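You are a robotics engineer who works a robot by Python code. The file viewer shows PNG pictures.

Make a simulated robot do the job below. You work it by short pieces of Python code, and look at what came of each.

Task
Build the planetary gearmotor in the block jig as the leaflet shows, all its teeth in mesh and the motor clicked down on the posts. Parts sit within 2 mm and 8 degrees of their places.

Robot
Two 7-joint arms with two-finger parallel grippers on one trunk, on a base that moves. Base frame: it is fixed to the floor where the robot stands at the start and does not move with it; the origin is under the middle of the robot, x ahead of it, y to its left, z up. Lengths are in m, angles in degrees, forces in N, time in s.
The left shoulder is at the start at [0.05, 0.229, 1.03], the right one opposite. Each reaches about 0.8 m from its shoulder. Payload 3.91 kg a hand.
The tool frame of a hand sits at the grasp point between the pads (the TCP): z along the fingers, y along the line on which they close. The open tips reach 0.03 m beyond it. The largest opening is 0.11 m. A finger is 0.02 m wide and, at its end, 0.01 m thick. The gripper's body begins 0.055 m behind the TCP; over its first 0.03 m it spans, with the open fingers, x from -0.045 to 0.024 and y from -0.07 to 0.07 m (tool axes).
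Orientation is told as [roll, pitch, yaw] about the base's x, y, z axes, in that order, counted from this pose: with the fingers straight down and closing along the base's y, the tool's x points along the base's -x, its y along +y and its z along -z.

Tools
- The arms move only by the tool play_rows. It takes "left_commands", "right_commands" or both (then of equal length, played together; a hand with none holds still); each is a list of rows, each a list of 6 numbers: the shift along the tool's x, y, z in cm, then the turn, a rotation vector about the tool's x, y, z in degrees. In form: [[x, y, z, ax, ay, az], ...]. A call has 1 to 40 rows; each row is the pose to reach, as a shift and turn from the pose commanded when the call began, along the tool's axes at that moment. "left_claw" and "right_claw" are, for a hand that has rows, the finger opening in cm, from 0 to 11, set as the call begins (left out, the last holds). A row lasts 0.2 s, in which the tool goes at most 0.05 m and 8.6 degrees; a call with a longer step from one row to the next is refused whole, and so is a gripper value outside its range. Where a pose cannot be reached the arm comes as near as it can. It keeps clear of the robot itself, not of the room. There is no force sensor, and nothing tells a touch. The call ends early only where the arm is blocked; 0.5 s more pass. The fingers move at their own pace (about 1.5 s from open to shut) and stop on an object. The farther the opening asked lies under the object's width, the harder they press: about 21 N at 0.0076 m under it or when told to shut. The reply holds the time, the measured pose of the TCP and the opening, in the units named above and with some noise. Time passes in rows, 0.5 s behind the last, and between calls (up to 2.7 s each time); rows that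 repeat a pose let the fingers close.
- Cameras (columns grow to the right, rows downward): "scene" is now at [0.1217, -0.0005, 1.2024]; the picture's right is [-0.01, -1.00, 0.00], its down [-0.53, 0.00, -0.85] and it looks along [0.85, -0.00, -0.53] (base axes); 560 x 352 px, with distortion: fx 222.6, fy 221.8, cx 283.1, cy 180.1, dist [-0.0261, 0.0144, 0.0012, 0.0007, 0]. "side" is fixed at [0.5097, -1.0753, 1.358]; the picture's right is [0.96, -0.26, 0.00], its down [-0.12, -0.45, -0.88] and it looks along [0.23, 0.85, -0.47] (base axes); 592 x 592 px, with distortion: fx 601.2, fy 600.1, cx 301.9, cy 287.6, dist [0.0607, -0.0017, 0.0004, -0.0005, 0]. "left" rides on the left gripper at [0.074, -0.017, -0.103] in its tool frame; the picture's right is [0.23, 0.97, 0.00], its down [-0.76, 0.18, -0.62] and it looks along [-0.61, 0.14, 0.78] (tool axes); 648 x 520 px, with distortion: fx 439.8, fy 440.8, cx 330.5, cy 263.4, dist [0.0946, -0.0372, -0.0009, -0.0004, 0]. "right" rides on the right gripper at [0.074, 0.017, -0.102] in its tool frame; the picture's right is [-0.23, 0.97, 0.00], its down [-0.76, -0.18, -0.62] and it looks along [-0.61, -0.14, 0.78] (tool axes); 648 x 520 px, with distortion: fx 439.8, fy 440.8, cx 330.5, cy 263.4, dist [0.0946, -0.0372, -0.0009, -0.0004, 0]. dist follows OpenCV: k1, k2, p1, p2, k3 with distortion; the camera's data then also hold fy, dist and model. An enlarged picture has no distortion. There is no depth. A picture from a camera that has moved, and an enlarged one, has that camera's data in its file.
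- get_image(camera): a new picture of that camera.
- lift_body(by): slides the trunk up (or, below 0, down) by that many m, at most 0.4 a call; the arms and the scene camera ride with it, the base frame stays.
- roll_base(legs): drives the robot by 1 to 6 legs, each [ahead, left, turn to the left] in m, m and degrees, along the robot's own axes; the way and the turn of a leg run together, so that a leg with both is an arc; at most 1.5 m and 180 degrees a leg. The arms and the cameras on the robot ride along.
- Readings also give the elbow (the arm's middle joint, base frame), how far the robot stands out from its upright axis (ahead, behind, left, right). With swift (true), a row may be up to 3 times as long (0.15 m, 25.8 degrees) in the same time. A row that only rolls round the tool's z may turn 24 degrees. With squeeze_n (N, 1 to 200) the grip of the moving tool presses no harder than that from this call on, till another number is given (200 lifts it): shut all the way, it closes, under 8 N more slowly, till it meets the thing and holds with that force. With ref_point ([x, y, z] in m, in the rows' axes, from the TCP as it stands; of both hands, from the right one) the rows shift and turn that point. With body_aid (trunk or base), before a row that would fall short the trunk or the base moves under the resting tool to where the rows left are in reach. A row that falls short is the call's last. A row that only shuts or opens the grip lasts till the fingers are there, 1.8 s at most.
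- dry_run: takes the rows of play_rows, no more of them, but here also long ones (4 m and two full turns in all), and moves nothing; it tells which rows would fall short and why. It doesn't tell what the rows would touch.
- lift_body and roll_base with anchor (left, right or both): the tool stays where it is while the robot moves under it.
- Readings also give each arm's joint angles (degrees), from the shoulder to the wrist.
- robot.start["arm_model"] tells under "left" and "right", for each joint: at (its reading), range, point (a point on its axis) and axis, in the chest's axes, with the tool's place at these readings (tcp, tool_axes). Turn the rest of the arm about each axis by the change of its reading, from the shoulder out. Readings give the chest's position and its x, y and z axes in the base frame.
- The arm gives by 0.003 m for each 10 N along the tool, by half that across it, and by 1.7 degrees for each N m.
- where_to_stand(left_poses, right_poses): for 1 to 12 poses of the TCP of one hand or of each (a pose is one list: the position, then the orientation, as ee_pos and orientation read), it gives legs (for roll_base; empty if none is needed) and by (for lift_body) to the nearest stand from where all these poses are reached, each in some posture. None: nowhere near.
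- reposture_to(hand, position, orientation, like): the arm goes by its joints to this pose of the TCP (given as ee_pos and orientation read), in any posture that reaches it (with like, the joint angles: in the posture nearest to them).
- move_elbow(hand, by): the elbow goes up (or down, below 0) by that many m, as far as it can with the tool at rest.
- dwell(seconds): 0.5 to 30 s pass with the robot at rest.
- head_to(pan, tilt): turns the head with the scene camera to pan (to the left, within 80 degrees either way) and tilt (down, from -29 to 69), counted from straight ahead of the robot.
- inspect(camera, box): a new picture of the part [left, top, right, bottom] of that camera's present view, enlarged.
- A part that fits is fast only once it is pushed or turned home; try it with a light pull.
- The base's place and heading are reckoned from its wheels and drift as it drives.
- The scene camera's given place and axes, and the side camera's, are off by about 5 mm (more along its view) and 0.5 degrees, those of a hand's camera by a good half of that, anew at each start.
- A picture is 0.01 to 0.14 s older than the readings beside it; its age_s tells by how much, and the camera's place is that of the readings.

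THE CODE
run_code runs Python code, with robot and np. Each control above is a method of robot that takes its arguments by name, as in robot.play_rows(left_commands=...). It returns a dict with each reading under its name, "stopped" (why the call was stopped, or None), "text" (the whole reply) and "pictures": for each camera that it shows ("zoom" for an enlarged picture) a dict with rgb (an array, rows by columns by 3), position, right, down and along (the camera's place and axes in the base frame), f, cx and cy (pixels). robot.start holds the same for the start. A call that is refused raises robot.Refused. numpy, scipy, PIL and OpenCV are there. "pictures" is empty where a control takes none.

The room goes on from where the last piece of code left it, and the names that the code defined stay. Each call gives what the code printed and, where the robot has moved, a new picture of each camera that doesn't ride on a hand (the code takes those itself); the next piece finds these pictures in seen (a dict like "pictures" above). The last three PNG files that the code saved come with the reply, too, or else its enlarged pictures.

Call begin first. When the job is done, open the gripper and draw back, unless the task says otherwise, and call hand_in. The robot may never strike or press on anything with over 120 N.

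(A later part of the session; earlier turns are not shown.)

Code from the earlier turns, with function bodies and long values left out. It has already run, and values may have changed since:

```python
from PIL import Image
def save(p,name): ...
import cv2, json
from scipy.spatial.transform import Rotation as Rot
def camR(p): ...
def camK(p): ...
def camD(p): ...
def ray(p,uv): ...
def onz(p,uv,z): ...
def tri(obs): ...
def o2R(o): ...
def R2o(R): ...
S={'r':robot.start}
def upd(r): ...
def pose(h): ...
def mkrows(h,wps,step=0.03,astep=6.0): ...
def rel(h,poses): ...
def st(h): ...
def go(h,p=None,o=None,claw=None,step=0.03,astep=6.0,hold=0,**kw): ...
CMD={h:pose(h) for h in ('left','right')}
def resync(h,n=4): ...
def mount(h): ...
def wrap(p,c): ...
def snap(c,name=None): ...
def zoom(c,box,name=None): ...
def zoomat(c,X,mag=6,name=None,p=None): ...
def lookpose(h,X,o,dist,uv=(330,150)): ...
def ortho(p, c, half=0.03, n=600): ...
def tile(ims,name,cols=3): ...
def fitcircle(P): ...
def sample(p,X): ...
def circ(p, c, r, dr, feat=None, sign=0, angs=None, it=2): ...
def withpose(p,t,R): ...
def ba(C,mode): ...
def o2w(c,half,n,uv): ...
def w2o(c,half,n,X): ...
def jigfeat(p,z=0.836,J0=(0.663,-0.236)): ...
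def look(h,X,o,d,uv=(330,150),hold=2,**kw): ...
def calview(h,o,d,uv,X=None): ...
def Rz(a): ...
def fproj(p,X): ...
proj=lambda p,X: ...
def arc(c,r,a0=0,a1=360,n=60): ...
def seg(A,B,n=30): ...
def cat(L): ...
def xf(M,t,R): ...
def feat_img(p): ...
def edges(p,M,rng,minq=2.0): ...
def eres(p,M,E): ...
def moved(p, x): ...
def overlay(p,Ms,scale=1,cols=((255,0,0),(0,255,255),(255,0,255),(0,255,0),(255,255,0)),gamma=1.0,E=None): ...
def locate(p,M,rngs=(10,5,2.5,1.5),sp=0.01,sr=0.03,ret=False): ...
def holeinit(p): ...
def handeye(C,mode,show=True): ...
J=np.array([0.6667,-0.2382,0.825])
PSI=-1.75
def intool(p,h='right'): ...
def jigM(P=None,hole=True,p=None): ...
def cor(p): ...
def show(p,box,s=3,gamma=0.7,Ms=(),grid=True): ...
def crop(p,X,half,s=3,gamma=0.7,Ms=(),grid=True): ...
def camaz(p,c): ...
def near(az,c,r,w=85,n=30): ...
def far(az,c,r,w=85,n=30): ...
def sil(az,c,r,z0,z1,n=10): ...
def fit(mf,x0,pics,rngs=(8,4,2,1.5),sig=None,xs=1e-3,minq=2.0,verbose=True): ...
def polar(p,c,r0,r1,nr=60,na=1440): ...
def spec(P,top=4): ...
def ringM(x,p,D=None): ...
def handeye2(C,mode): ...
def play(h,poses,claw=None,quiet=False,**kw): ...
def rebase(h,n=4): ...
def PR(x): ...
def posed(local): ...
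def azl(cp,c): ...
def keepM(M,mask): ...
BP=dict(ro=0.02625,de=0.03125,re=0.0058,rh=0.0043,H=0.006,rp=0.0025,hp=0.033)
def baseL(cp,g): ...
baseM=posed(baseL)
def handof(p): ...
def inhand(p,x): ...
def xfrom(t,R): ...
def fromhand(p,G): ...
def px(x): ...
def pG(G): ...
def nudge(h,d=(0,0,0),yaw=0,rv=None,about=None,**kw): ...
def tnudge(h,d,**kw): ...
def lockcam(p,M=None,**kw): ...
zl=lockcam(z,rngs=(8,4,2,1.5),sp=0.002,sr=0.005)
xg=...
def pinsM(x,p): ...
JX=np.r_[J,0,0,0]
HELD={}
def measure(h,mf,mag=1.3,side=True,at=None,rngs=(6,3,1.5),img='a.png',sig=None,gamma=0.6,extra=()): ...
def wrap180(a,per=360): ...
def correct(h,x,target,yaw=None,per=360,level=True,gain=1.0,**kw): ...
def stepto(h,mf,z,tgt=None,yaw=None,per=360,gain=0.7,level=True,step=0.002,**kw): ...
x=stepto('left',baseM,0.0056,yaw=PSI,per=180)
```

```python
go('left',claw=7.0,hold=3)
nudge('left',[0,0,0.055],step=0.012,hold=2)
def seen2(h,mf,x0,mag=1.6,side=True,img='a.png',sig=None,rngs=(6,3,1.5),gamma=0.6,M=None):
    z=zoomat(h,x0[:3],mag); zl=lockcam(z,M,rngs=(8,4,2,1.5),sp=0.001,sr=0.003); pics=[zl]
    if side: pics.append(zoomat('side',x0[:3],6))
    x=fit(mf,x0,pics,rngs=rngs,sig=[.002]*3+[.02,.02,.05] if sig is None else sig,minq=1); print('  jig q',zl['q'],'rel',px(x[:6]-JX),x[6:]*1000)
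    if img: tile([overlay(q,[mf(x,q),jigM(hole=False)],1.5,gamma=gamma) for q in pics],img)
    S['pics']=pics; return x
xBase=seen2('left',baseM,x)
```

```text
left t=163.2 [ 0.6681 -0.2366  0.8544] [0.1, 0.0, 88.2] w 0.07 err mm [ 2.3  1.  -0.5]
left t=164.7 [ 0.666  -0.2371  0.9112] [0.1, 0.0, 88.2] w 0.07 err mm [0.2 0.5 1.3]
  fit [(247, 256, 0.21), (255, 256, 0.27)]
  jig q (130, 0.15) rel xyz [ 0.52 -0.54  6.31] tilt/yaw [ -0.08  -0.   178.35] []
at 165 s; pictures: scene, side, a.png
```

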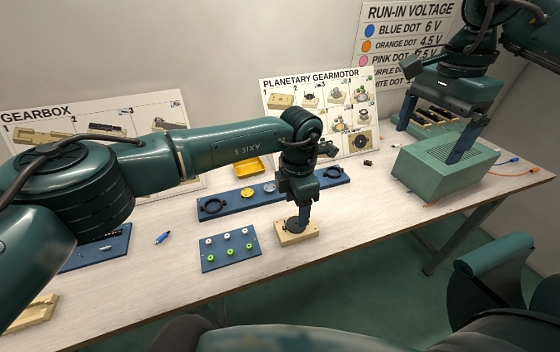

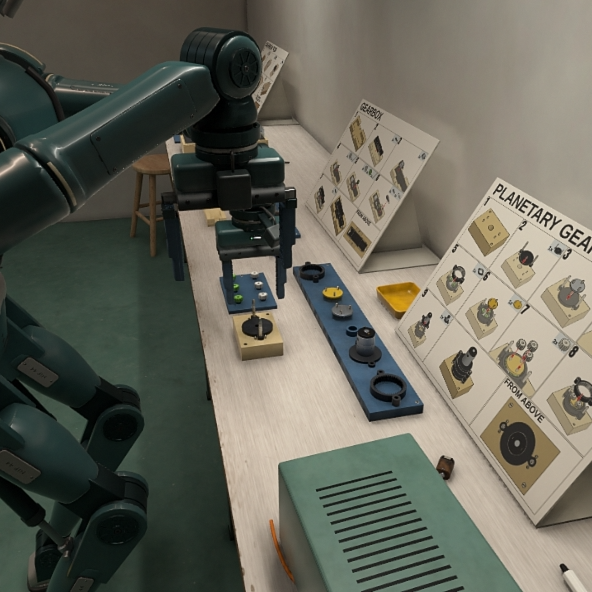

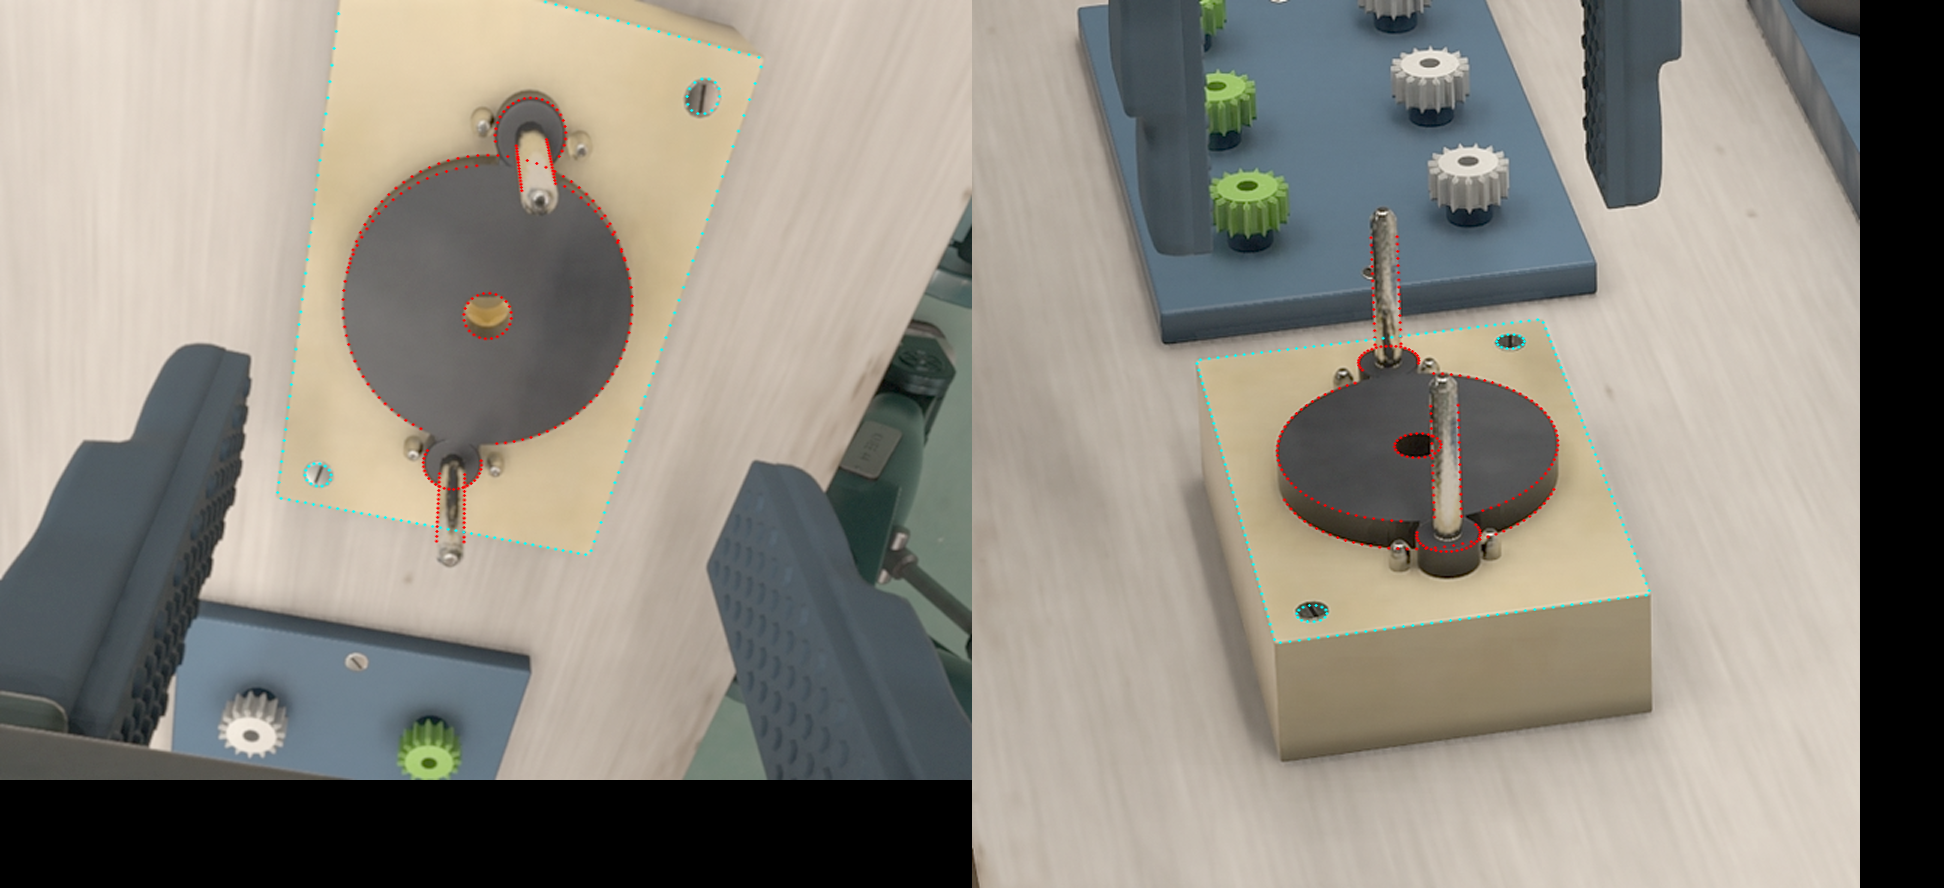

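```python
nudge('left',[0,0,0.04])
go('left',[0.62,0.05,0.98],[0,0,60]); go('left',[0.58,0.26,1.02],[0,0,20])
go('right',[0.66,-0.28,0.98],[0,0,-90])
go('right',[J[0],J[1]+0.005,0.915],[0,0,-91.75],hold=3)
xBase=seen2('right',baseM,xBase)
GC=np.array([0.8226,-0.22,0.827])
nudge('right',[0,0,0.02])
go('right',[GC[0],GC[1],0.90],[0,0,-91.75],hold=3); print(S['r']['text'])
zG=zoomat('right',GC,3,'b.png'); sG=zoomat('side',GC,6)
```

```text
left t=165.5 [ 0.6672 -0.2369  0.9528] [0.0, 0.0, 88.2] w 0.07 err mm [1.4 0.7 2.9]
left t=168.0 [0.6185 0.0475 0.9822] [0.0, 0.2, 60.1] w 0.07 err mm [-1.5 -2.5  2.2]
left t=170.1 [0.5806 0.2597 1.0207] [-0.4, 0.1, 20.0] w 0.07 err mm [ 0.6 -0.3  0.7]
right t=172.6 [ 0.6605 -0.2823  0.9833] [0.1, -0.3, -89.9] w 0.1102 err mm [ 0.5 -2.3  3.3]
right t=173.9 [ 0.6695 -0.2332  0.9168] [0.1, 0.0, -91.8] w 0.1102 err mm [2.8 0.  1.8]
  fit [(246, 256, 0.28), (255, 256, 0.24)]
  jig q (167, 0.09) rel xyz [ 0.53 -0.47  6.28] tilt/yaw [ -0.11   0.02 178.32] []
right t=174.8 [ 0.6683 -0.2328  0.9381] [0.1, 0.0, -91.5] w 0.1102 err mm [1.6 0.4 3.1]
right t=176.7 [ 0.8248 -0.2205  0.9011] [0.1, 0.1, -91.5] w 0.1102 err mm [ 2.2 -0.5  1.1]
time: 176.7
left_ee_pos: [0.5803, 0.2594, 1.0205]
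left_orientation: [-0.3, -0.1, 20.1]
left_gripper_width: 0.07
left_joint angles: [97.5, 79.3, -84.2, 128.1, -80.7, 99.2, -110.6]
left_elbow: [0.3702, 0.4694, 1.1585]
right_ee_pos: [0.8248, -0.2205, 0.9011]
right_orientation: [0.1, 0.1, -91.5]
right_gripper_width: 0.1102
right_joint angles: [91.1, 25.5, -102.9, 67.2, -84.2, 78.8, -47.0]
right_elbow: [0.591, -0.3995, 1.144]
right joints allow a turn about the tool's z of: [220.0, -120.0]
trunk travel left (down, up): [-0.366, 0.137]
robot x, y, heading: [0.2495, -0.0628, 0.3]
stands out: [0.644, 0.295, 0.593, 0.414]
chest position: [0.2499, -0.0602, 1.1449]
chest axes: [[1.0, 0.0074, -0.0001], [-0.0074, 1.0, 0.0], [0.0001, 0.0, 1.0]]
head pan, tilt: [-22.0, 41.9]
at 177 s; pictures: scene, side, a.png, b.png
```

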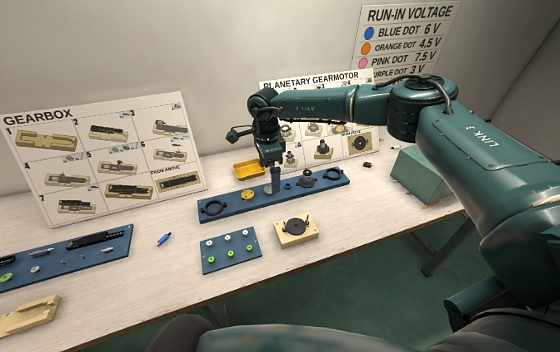

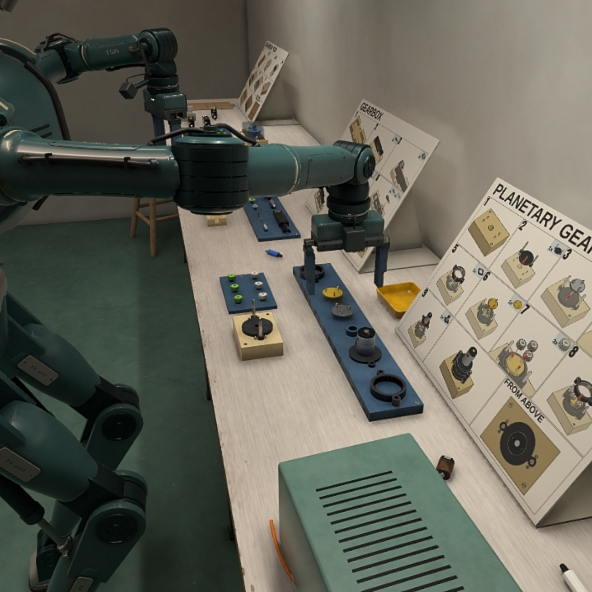

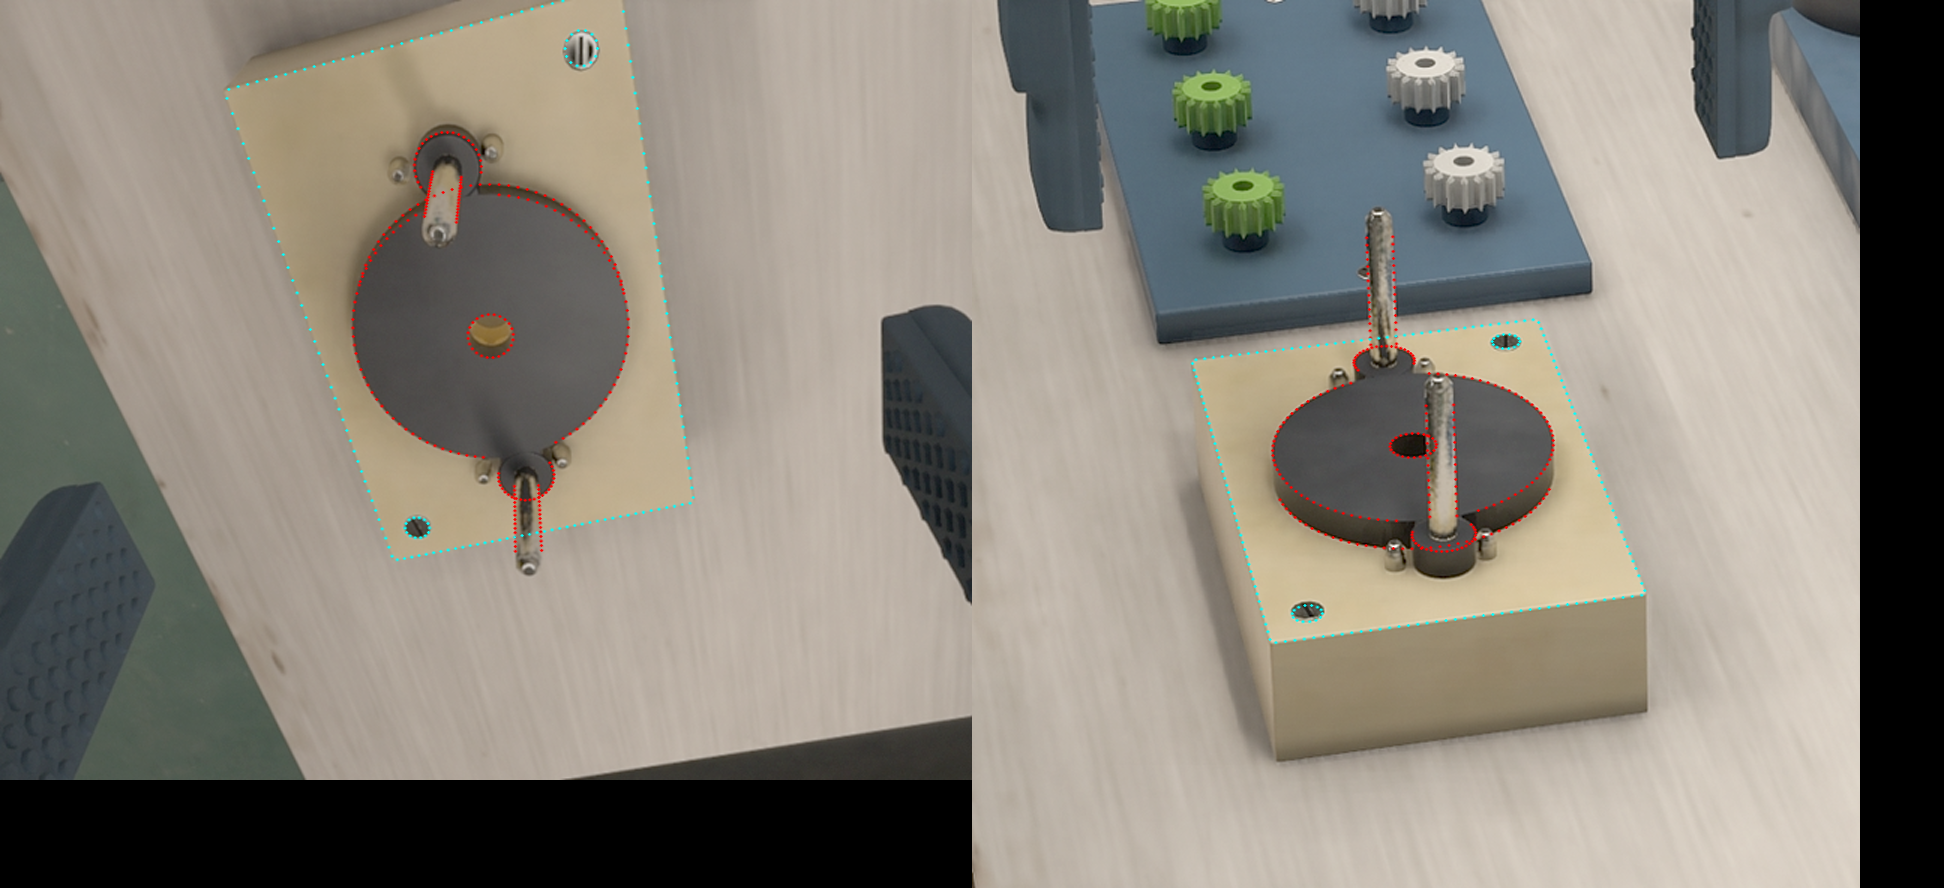

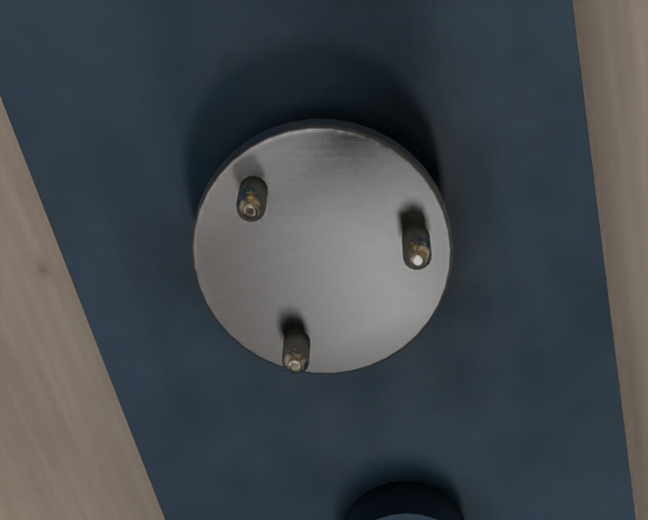

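```python
CP=dict(ro=0.018,H=0.003,rc=0.0135,rp=0.002,hp=0.007)
def carL(cp,g):
    P=dict(CP); P.update(dict(zip(['ro','H','rc','rp','hp'],g))); o=np.zeros(3); az=azl(cp,o)
    L=[far(az,o,P['ro'],90,50),near(az,o,P['ro'],88,40),near(az,o-[0,0,P['H']],P['ro'],75,40)]
    for k in range(3):
        e=Rz(120*k)@np.array([P['rc'],0,0]); a=azl(cp,e); L+=[sil(a,e,P['rp'],0.0005,0.005,8),near(a,e,P['rp'],60,6)]
    return cat(L)
carM=posed(carL)
tips=[onz(zG,uv,0.834) for uv in ((250,211),(417,261),(294,366))]; c=np.mean(tips,0); print(c,[np.degrees(np.arctan2(*(t-c)[[1,0]])) for t in tips],[np.linalg.norm(t-c) for t in tips])
a0=np.arctan2(*(tips[1]-c)[[1,0]])
g0=[0.018,0.003,0.0135,0.002]
x1=fit(carM,np.r_[c[:2],0.827,0,0,a0,g0],[zG],rngs=(10,6,3,1.5),sig=[.003,.003,.0001,.003,.003,.1]+[.001]*4,minq=1); print(px(x1),x1[6:]*1000)
x2=fit(carM,np.r_[x1[:6],g0],[sG],rngs=(6,3,1.5),sig=[.003,.003,.0001,.003,.003,.1]+[.001]*4,minq=1); print(px(x2),x2[6:]*1000)
tile([overlay(zG,[carM(x1,zG)],1.5),crop(sG,GC,0.035,4,0.6,[carM(x2,sG)])],'a.png')
```

```text
[ 0.8223 -0.2206  0.834 ] [np.float64(117.85622402489243), np.float64(-2.197659064707135), np.float64(-122.06639680894492)] [np.float64(0.013756677961883177), np.float64(0.013727817466059106), np.float64(0.013731076682888638)]
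  fit [(193, 196, 0.21)]
xyz [ 822.43 -220.17  827.  ] tilt/yaw [-0.03 -0.07 -1.73] [18.3687  0.0463 13.6814  1.9752]
  fit [(188, 196, 0.14)]
xyz [ 823.9  -219.16  827.  ] tilt/yaw [-0.02 -0.11 -2.19] [18.5737  2.7863 12.8669  1.3379]
at 177 s; pictures: a.png
```

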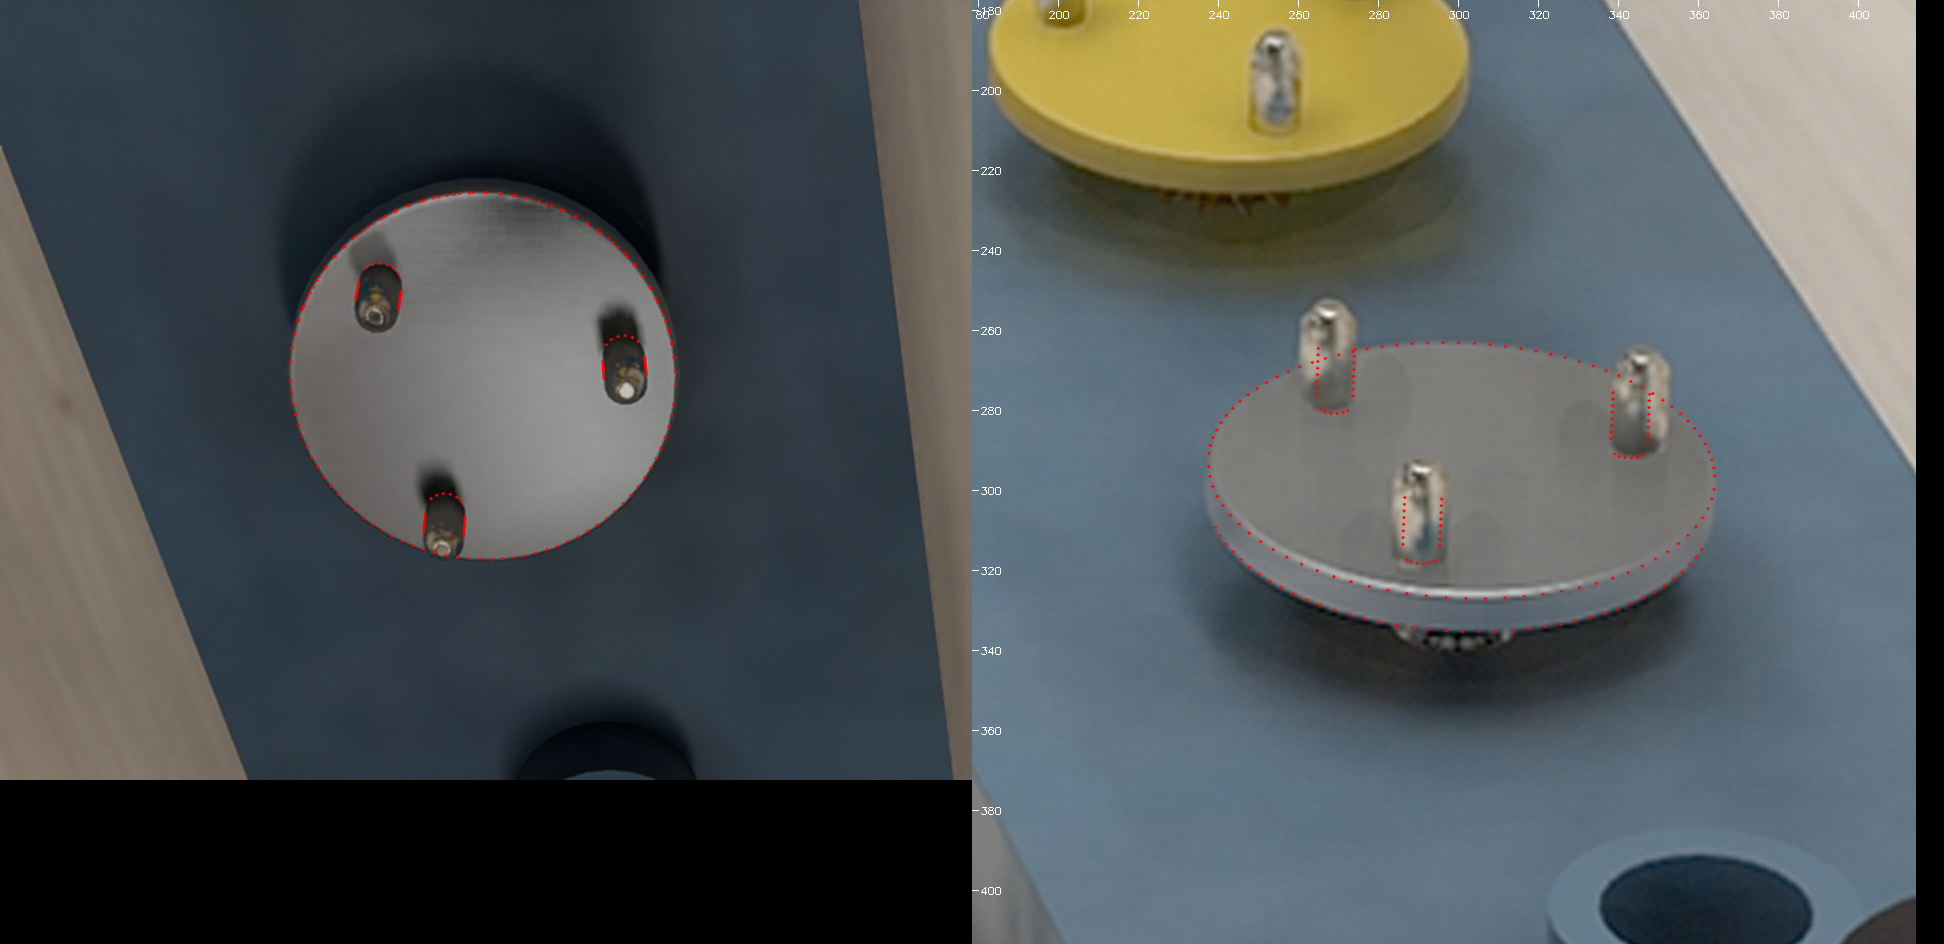

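```python
CP.update(ro=0.01845,rc=0.01365,rp=0.002,H=0.0029)
def seeh(h,mf,x0,mag,rngs=(12,6,3,1.5),sig=None,minq=1):
    z=zoomat(h,x0[:3],mag); x=fit(mf,x0,[z],rngs=rngs,sig=[.003,.003,.002,.002,.002,.1] if sig is None else sig,minq=minq,verbose=False); G=inhand(z,x); print('  ',px(x),pG(G)); S['z']=z; S['G']=G; return x
def center(h,mf,x,want,mag,n=4,tol=(0.0006,0.00025,0.0004),**kw):
    for i in range(n):
        x=seeh(h,mf,x,mag,**kw); e=S['G'][0]-np.array(want)
        if (np.abs(e)<tol).all() or i==n-1: break
        tnudge(h,e*(1.0 if i==0 else 0.7),step=0.004,hold=2,quiet=True)
    return x
xG=np.r_[0.8226,-0.2202,0.8276,0,0,np.radians(-1.9)]
go('right',[xG[0]-0.0015,xG[1],0.868],claw=5.0,step=0.012,hold=3)
xG=center('right',carM,xG,[0,0,0.036],3,n=2)
xG=center('right',carM,xG,[0,0,0.0265],3,n=5)
s=zoomat('side',xG[:3],6)
tile([overlay(S['z'],[carM(xG,S['z'])],1.5),crop(s,GC,0.04,3,0.6)],'a.png')
```

```text
right t=178.0 [ 0.8211 -0.2221  0.8697] [0.1, 0.0, -91.7] w 0.05 err mm [ 0.  -1.9  1.7]
   xyz [ 822.41 -221.47  827.1 ] tilt/yaw [-1.2   0.27 -1.74] in hand [ 0.59  1.39 42.11] rot [-0.31 -1.25 89.86]
   xyz [ 821.66 -221.29  826.92] tilt/yaw [-1.19  0.28 -1.76] in hand [-0.57 -0.77 35.76] rot [-0.35 -1.21 89.87]
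   xyz [ 821.65 -221.29  826.92] tilt/yaw [-1.18  0.28 -1.77] in hand [-0.57 -0.78 35.76] rot [-0.36 -1.2  89.85]
   xyz [ 821.69 -220.6   826.7 ] tilt/yaw [-1.18  0.3  -1.84] in hand [-0.11  0.52 26.29] rot [-0.38 -1.19 89.76]
   xyz [ 822.4  -220.57  827.99] tilt/yaw [-4.14  0.95 -1.42] in hand [ 1.33 -0.18 25.5 ] rot [-0.94 -4.17 90.18]
   xyz [ 821.98 -220.59  827.  ] tilt/yaw [-1.04  0.29 -1.77] in hand [ 0.13 -0.41 27.21] rot [-0.39 -1.11 89.84]
   xyz [ 821.81 -220.55  827.01] tilt/yaw [-1.05  0.3  -1.7 ] in hand [-0.16  0.55 26.17] rot [-0.33 -1.08 89.9 ]
at 182 s; pictures: scene, side, a.png
```

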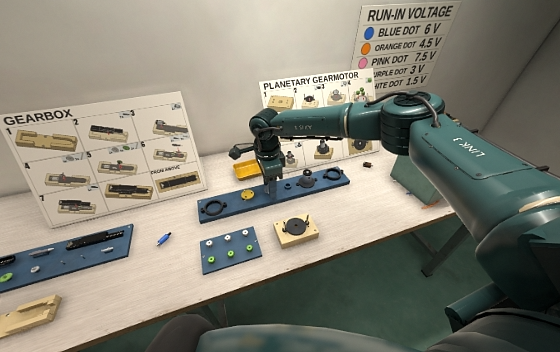

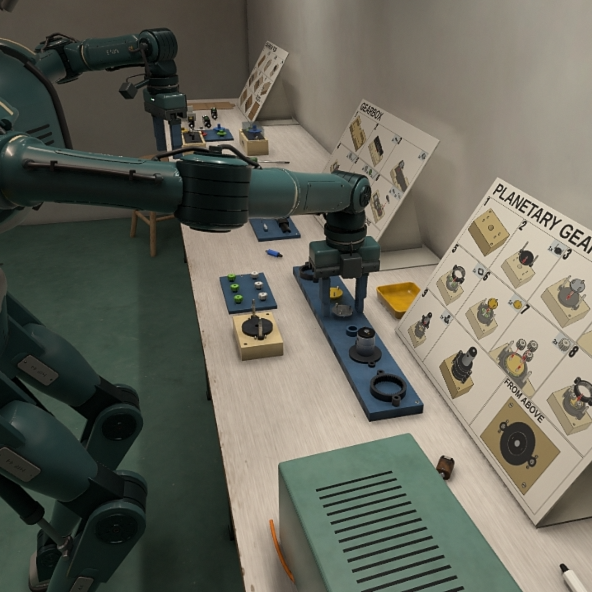

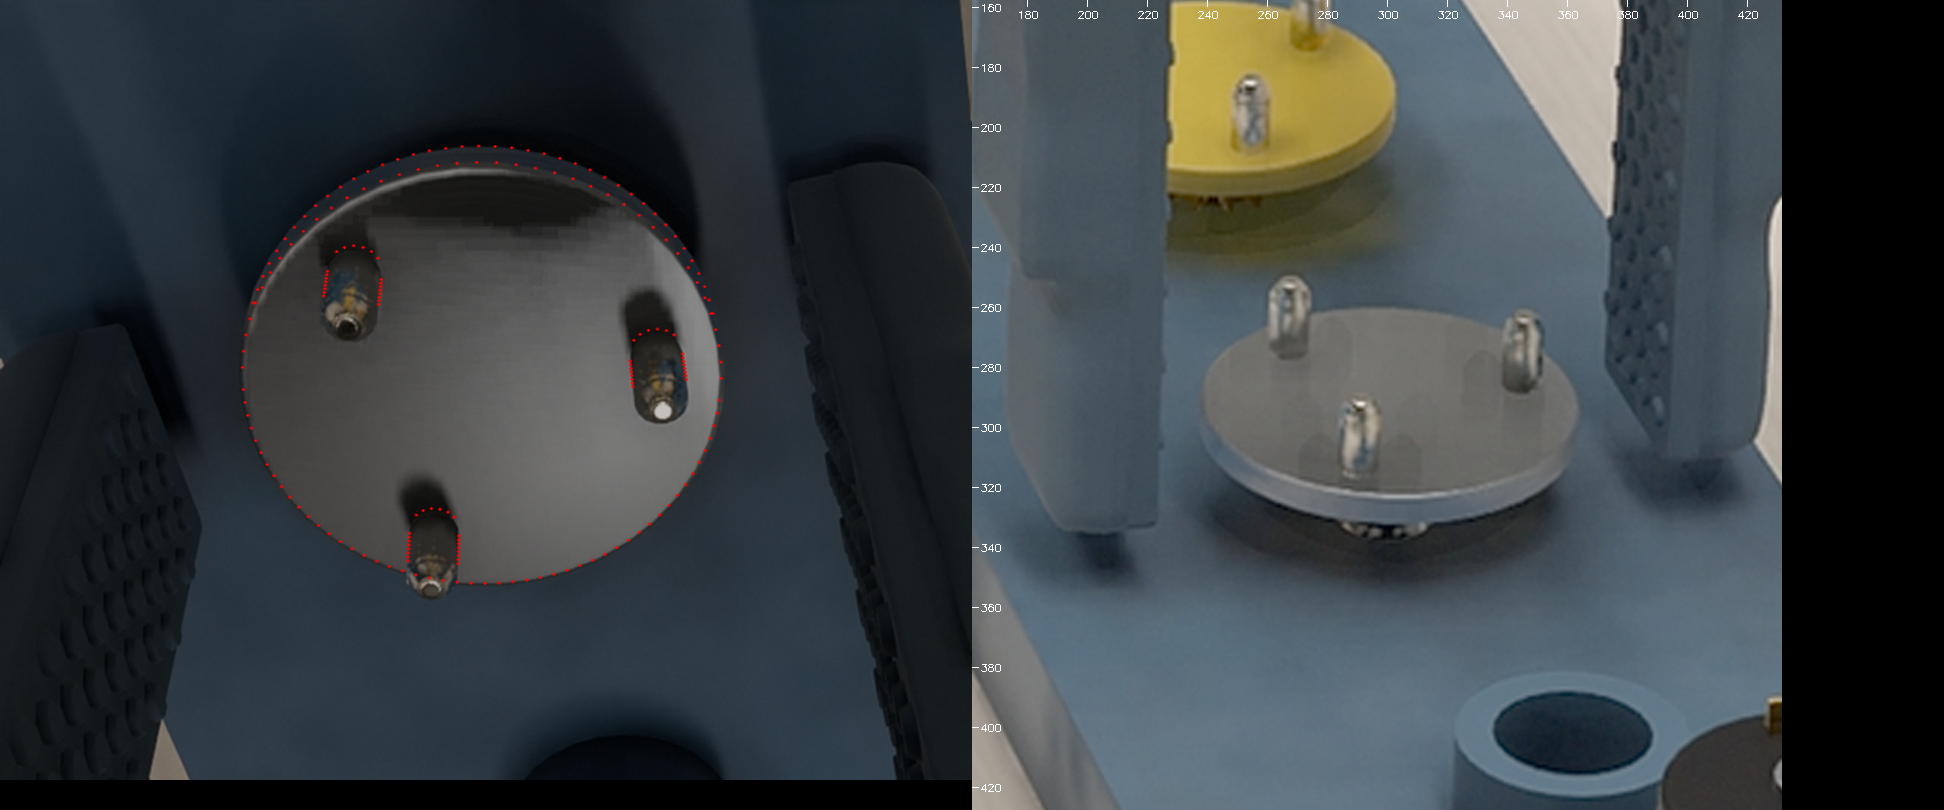

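```python
def carL(cp,g):
    P=dict(CP); P.update(dict(zip(['ro','H','rc','rp','hp'],g))); o=np.zeros(3); az=azl(cp,o)
    L=[far(az,o,P['ro'],90,60),near(az,o-[0,0,P['H']],P['ro'],80,50)]
    for k in range(3):
        e=Rz(120*k)@np.array([P['rc'],0,0]); a=azl(cp,e); L+=[sil(a,e,P['rp'],0.0005,0.0045,8)]
    return cat(L)
carM=posed(carL)
xG[3:5]=0
LV=[.003,.003,.002,1e-5,1e-5,.1]
def probe(tag):
    z=zoomat('right',xG[:3],3); x=fit(carM,xG,[z],rngs=(10,5,2),sig=LV,minq=1,verbose=False); G=inhand(z,x)
    print('%-14s'%tag,'hand rel part',np.round(-(CMD['right'][1]@G[0])*1000,2),' cmd',np.round((CMD['right'][0]-c0)*1000,2),'meas',np.round((pose('right')[0]-c0)*1000,1),S['r']['right_joint angles'])
c0=CMD['right'][0].copy()
probe('start'); upd(robot.dwell(seconds=1.5)); probe('dwell')
for i in range(3): go('right',hold=1,quiet=True); probe('null')
for d in (0.0005,0.0005,-0.0005,-0.0005,-0.0005,0.0005):
    nudge('right',[d,0,0],hold=1,quiet=True); probe('x %.1f'%(d*1000))
upd(robot.dwell(seconds=1.5)); probe('dwell')
for d in (0.002,0.002,-0.002,-0.002):
    nudge('right',[0,0,d],hold=1,quiet=True); probe('z %.1f'%(d*1000))
```

```text
start          hand rel part [-0.66 -0.25 25.29]  cmd [0. 0. 0.] meas [-0.8 -0.8  0.7] [86.4, 24.4, -104.1, 65.5, -86.5, 74.4, -46.9]
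dwell          hand rel part [-0.61 -0.27 25.34]  cmd [0. 0. 0.] meas [-0.7 -0.8  0.7] [86.4, 24.4, -104.1, 65.4, -86.5, 74.4, -46.9]
null           hand rel part [-0.61 -0.23 25.36]  cmd [0. 0. 0.] meas [-0.7 -0.8  0.7] [86.4, 24.4, -104.1, 65.4, -86.5, 74.4, -46.9]
null           hand rel part [-0.61 -0.25 25.37]  cmd [0. 0. 0.] meas [-0.7 -0.8  0.7] [86.4, 24.4, -104.1, 65.4, -86.5, 74.4, -46.9]
null           hand rel part [-0.61 -0.27 25.37]  cmd [0. 0. 0.] meas [-0.7 -0.8  0.7] [86.4, 24.4, -104.1, 65.4, -86.5, 74.4, -46.9]
x 0.5          hand rel part [ 0.78  0.33 25.46]  cmd [0.5 0.  0. ] meas [0.2 0.3 1.2] [86.4, 24.1, -104.0, 64.9, -86.4, 74.5, -47.2]
x 0.5          hand rel part [ 0.65  0.4  26.42]  cmd [1. 0. 0.] meas [2.1 0.4 1.2] [86.5, 24.2, -104.0, 65.0, -86.4, 74.5, -47.1]
x -0.5         hand rel part [ 0.72  0.29 26.47]  cmd [0.5 0.  0. ] meas [2.1 0.3 1.3] [86.5, 24.2, -104.0, 65.0, -86.4, 74.5, -47.1]
x -0.5         hand rel part [ 0.73  0.24 26.44]  cmd [0. 0. 0.] meas [2.1 0.2 1.2] [86.5, 24.2, -104.0, 65.0, -86.4, 74.5, -47.1]
x -0.5         hand rel part [-0.32  0.74 26.41]  cmd [-0.5  0.   0. ] meas [-0.2 -0.8  1.6] [86.5, 24.3, -104.0, 65.4, -86.5, 74.5, -46.9]
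x 0.5          hand rel part [ 0.77 -0.04 25.54]  cmd [0. 0. 0.] meas [ 0.9 -0.9  1.2] [86.4, 24.2, -104.0, 64.9, -86.5, 74.5, -47.2]
dwell          hand rel part [ 0.71  0.29 25.47]  cmd [0. 0. 0.] meas [ 0.8 -0.6  1.2] [86.4, 24.2, -104.0, 64.9, -86.5, 74.5, -47.2]
z 2.0          hand rel part [ 0.01  0.48 27.89]  cmd [0. 0. 2.] meas [ 0.9 -1.2  3.6] [86.6, 24.3, -104.0, 65.4, -86.4, 74.7, -46.9]
z 2.0          hand rel part [ 0.16  0.55 30.22]  cmd [0. 0. 4.] meas [ 0.2 -0.2  4.9] [86.6, 24.3, -103.8, 65.4, -86.5, 74.8, -46.9]
z -2.0         hand rel part [-0.33  0.73 28.54]  cmd [0. 0. 2.] meas [-0.3  0.7  4.8] [86.5, 24.3, -103.9, 65.4, -86.5, 74.6, -46.8]
z -2.0         hand rel part [-0.41  0.84 26.39]  cmd [0. 0. 0.] meas [0.4 0.3 2.1] [86.3, 24.2, -103.9, 65.2, -86.6, 74.4, -46.9]
at 192 s; pictures: scene, side, 395_zoom.png, 398_zoom.png, 401_zoom.png
```

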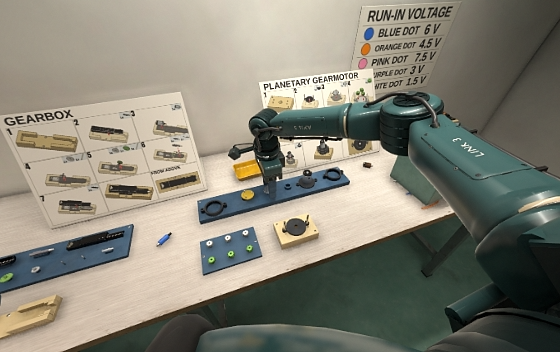

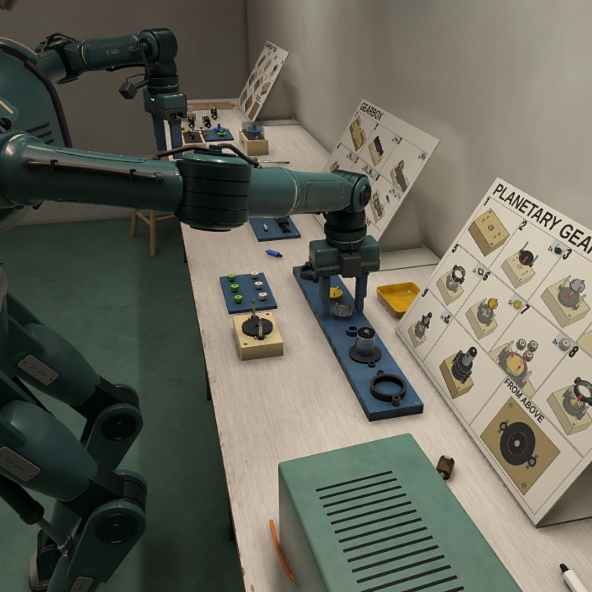

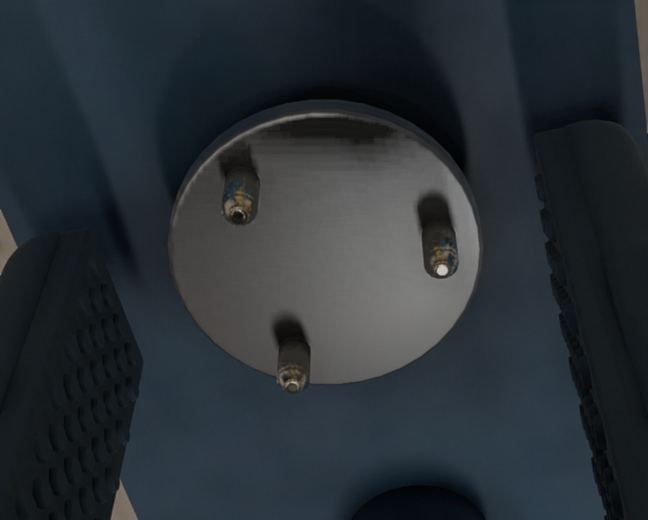

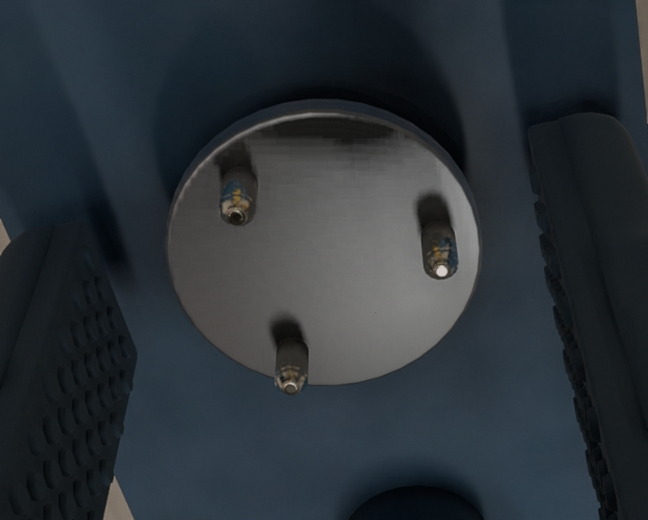

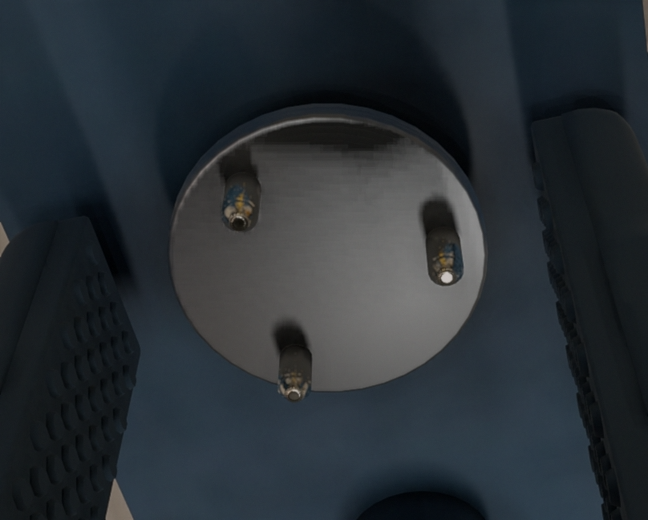

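```python
def updown(h,d,rv=(0,0,0),about=None,up=0.003,step=0.0015,hold=1,**kw):
    # shift by d, always ending with a straight descent
    p,R=CMD[h]; a=p if about is None else np.array(about); Q=Rot.from_rotvec(rv).as_matrix(); d=np.array(d,float)
    p2=a+Q@(p-a)+d; p1=p2.copy(); p1[2]=max(p[2]+0.0,p2[2]+up)
    poses=mkrows(h,[(p1,Q@R)],0.01)+[(p1,Q@R)]
    CMD0=CMD[h]; n=max(2,int(np.ceil((p1[2]-p2[2])/step)))
    poses+=[(p1+(p2-p1)*i/n,Q@R) for i in range(1,n+1)]
    return play(h,poses+[poses[-1]]*hold,quiet=True,**kw)
def center(h,mf,x,want,mag,n=4,tol=(0.0006,0.0002,0.0004),up=0.004,**kw):
    for i in range(n):
        x=seeh(h,mf,x,mag,**kw); e=S['G'][0]-np.array(want)
        if (np.abs(e)<tol).all() or i==n-1: break
        updown(h,CMD[h][1]@e,up=up)
    return x
xG=center('right',carM,xG,[0,0,0.0265],3,n=5,sig=LV)
go('right',claw=0,hold=5,squeeze_n=15)
xG=seeh('right',carM,xG,3,sig=LV); G0=S['G']
nudge('right',[0,0,0.012],step=0.002); xG[2]+=0.012; x=seeh('right',carM,xG,3,sig=LV); s1=zoomat('side',xG[:3],6)
nudge('right',[0,0,0.028],step=0.004); xG[2]+=0.028; x=seeh('right',carM,xG,3,sig=LV); s2=zoomat('side',xG[:3],6)
tile([overlay(S['z'],[carM(x,S['z'])],1.2),crop(s1,xG[:3]-[0,0,0.035],0.04,3,0.6),crop(s2,xG[:3]-[0,0,0.015],0.04,3,0.6)],'a.png')
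```

```text
xyz [ 821.98 -220.89  827.53] tilt/yaw [-0.   -0.   -1.77] in hand [-0.81  0.44 26.37] rot [-0.09 -0.01 89.83]
   xyz [ 822.45 -220.89  828.33] tilt/yaw [-0.   -0.   -1.75] in hand [ 0.12 -0.34 25.91] rot [-0.11 -0.01 89.86]
   xyz [ 822.09 -220.43  827.97] tilt/yaw [-0.   -0.   -1.78] in hand [ 0.4   0.54 26.97] rot [-0.13 -0.   89.84]
   xyz [ 821.57 -220.56  827.88] tilt/yaw [-0.   -0.   -1.71] in hand [-0.4  -0.77 26.35] rot [-0.08 -0.02 89.88]
   xyz [ 821.73 -220.79  828.37] tilt/yaw [-0.  -0.  -1.8] in hand [ 0.19  0.21 26.04] rot [-0.06 -0.04 89.84]
right t=199.7 [ 0.8219 -0.2209  0.8553] [0.1, 0.0, -91.7] w 0.0355 err mm [ 0.4 -1.   1.9]
   xyz [ 821.62 -220.64  828.55] tilt/yaw [-0.    0.   -1.64] in hand [ 0.46  0.14 25.77] rot [-0.07 -0.03 90.  ]
right t=201.4 [ 0.8213 -0.2203  0.866 ] [0.1, 0.0, -91.7] w 0.0355 err mm [-0.2 -0.4  0.6]
   xyz [ 821.25 -219.97  839.54] tilt/yaw [-0.   0.  -1.7] in hand [ 0.42  0.14 25.84] rot [-0.1  -0.01 89.93]
right t=203.0 [ 0.8221 -0.2181  0.8953] [0.1, 0.0, -91.7] w 0.0355 err mm [0.6 1.8 1.9]
   xyz [ 821.37 -221.29  865.24] tilt/yaw [-0.   -0.   -1.18] in hand [-2.4 -0.8 29.7] rot [-0.14 -0.03 90.43]
at 203 s; pictures: scene, side
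```

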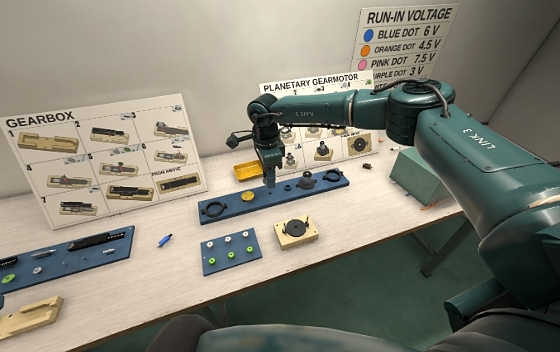

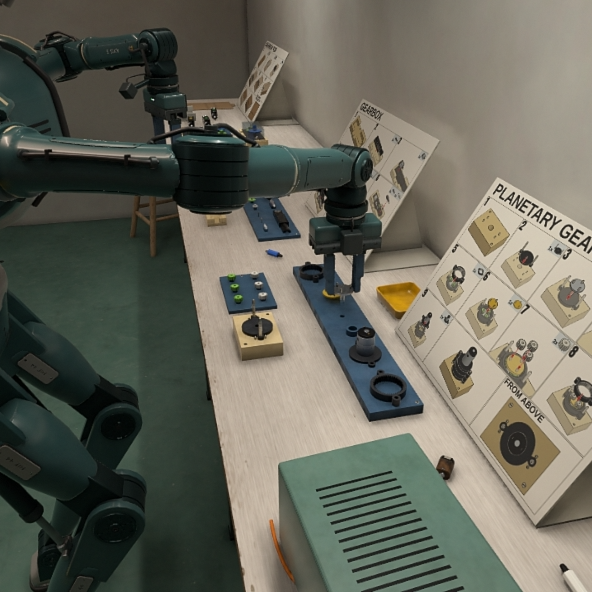

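```python
HELD['right']=G0
z=zoomat('right',xG[:3],3); x=fit(carM,fromhand(z,G0),[z],rngs=(6,3,1.5),sig=LV,minq=1); print(px(x),pG(inhand(z,x)))
tile([overlay(z,[carM(x,z)],1.2),crop(s1,xG[:3]-[0,0,0.035],0.04,3,0.6),crop(s2,xG[:3]-[0,0,0.015],0.04,3,0.6)],'b.png')
```

```text
fit [(155, 158, 0.4)]
xyz [ 822.4  -218.49  869.12] tilt/yaw [-0.   -0.07 -1.7 ] in hand [ 0.42  0.16 25.83] rot [-0.07 -0.03 89.9 ]
at 203 s; pictures: none, as the robot has not moved
```

View /workdir/runs/start0/b.png

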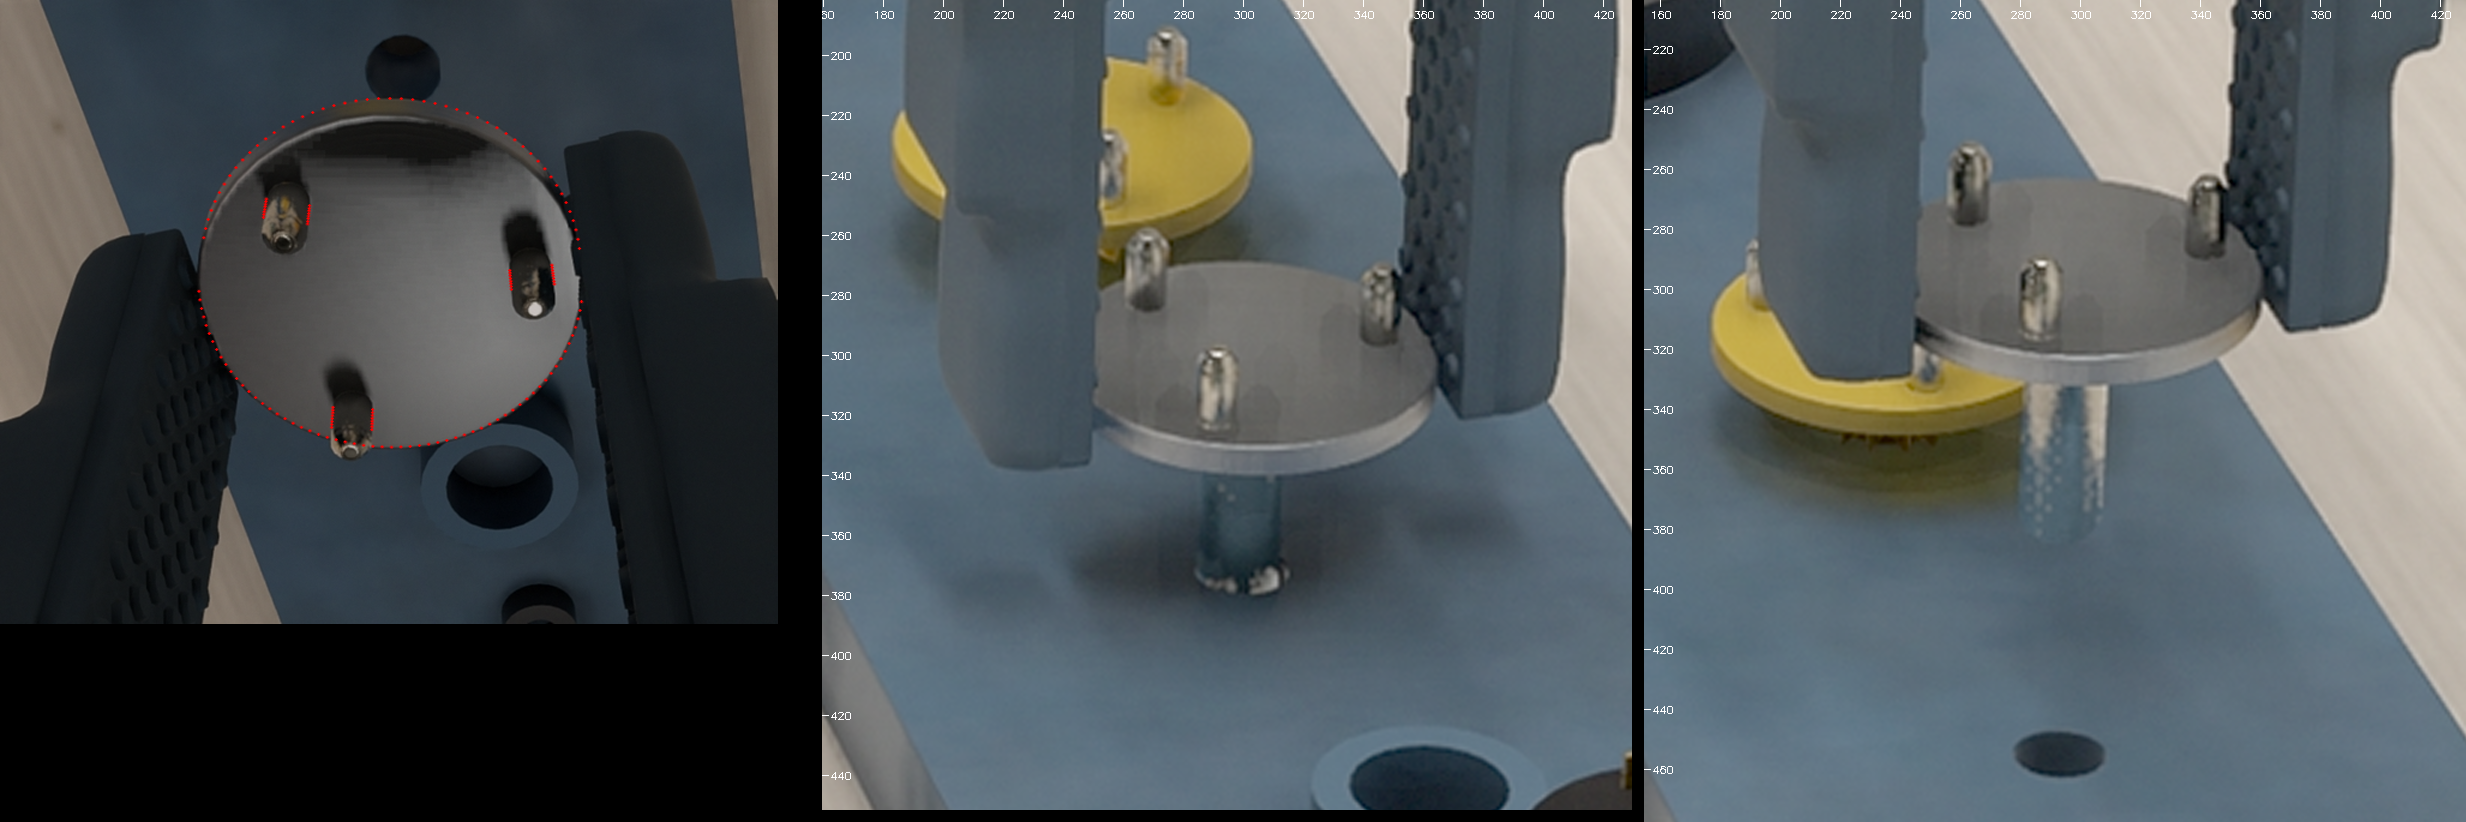

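```python
def tile(ims,name,cols=3):
    h=max(i.shape[0] for i in ims); w=max(i.shape[1] for i in ims); rows=-(-len(ims)//cols)
    out=np.zeros((rows*h,min(cols,len(ims))*w,3),'u1')
    for k,i in enumerate(ims): out[k//cols*h:k//cols*h+i.shape[0],k%cols*w:k%cols*w+i.shape[1]]=i
    sc=min(1,1900/max(out.shape[:2]))
    if sc<1: out=cv2.resize(out,None,fx=sc,fy=sc,interpolation=cv2.INTER_AREA)
    Image.fromarray(out).save(name)
C0=xBase[:3].copy()
def carSL(cp,g):
    M=carL(cp,g); o=np.zeros(3)
    if cp[2]/np.linalg.norm(cp)<0.65: M=cat([M,sil(azl(cp,o),o,0.004,-0.025,-0.016,10)])
    return M
carSM=posed(carSL)
go('right',CMD['right'][0]+[0,0,0.045])
go('right',[C0[0],C0[1],0.935])
go('right',[C0[0],C0[1],J[2]+0.042+0.0258],step=0.008,hold=2)
x=measure('right',carSM,mag=1.3)
```

```text
right t=203.9 [ 0.8223 -0.2195  0.9399] [0.1, 0.0, -91.7] w 0.0355 err mm [0.8 0.4 1.5]
right t=205.7 [ 0.6679 -0.2377  0.9368] [0.1, 0.0, -91.7] w 0.0355 err mm [0.7 1.  1.8]
right t=207.5 [ 0.6679 -0.2394  0.8939] [0.1, 0.0, -91.7] w 0.0355 err mm [ 0.7 -0.7  1.1]
  fit [(156, 158, 0.28), (167, 178, 0.36)]
  jig q (117, 0.19) rel xyz [ 1.97 -0.17 43.  ] tilt/yaw [-0.37 -0.21 -1.78] | in hand [ 0.61  0.17 25.51] rot [ 0.14 -0.54 89.82]
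at 208 s; pictures: scene, side, a.png
```

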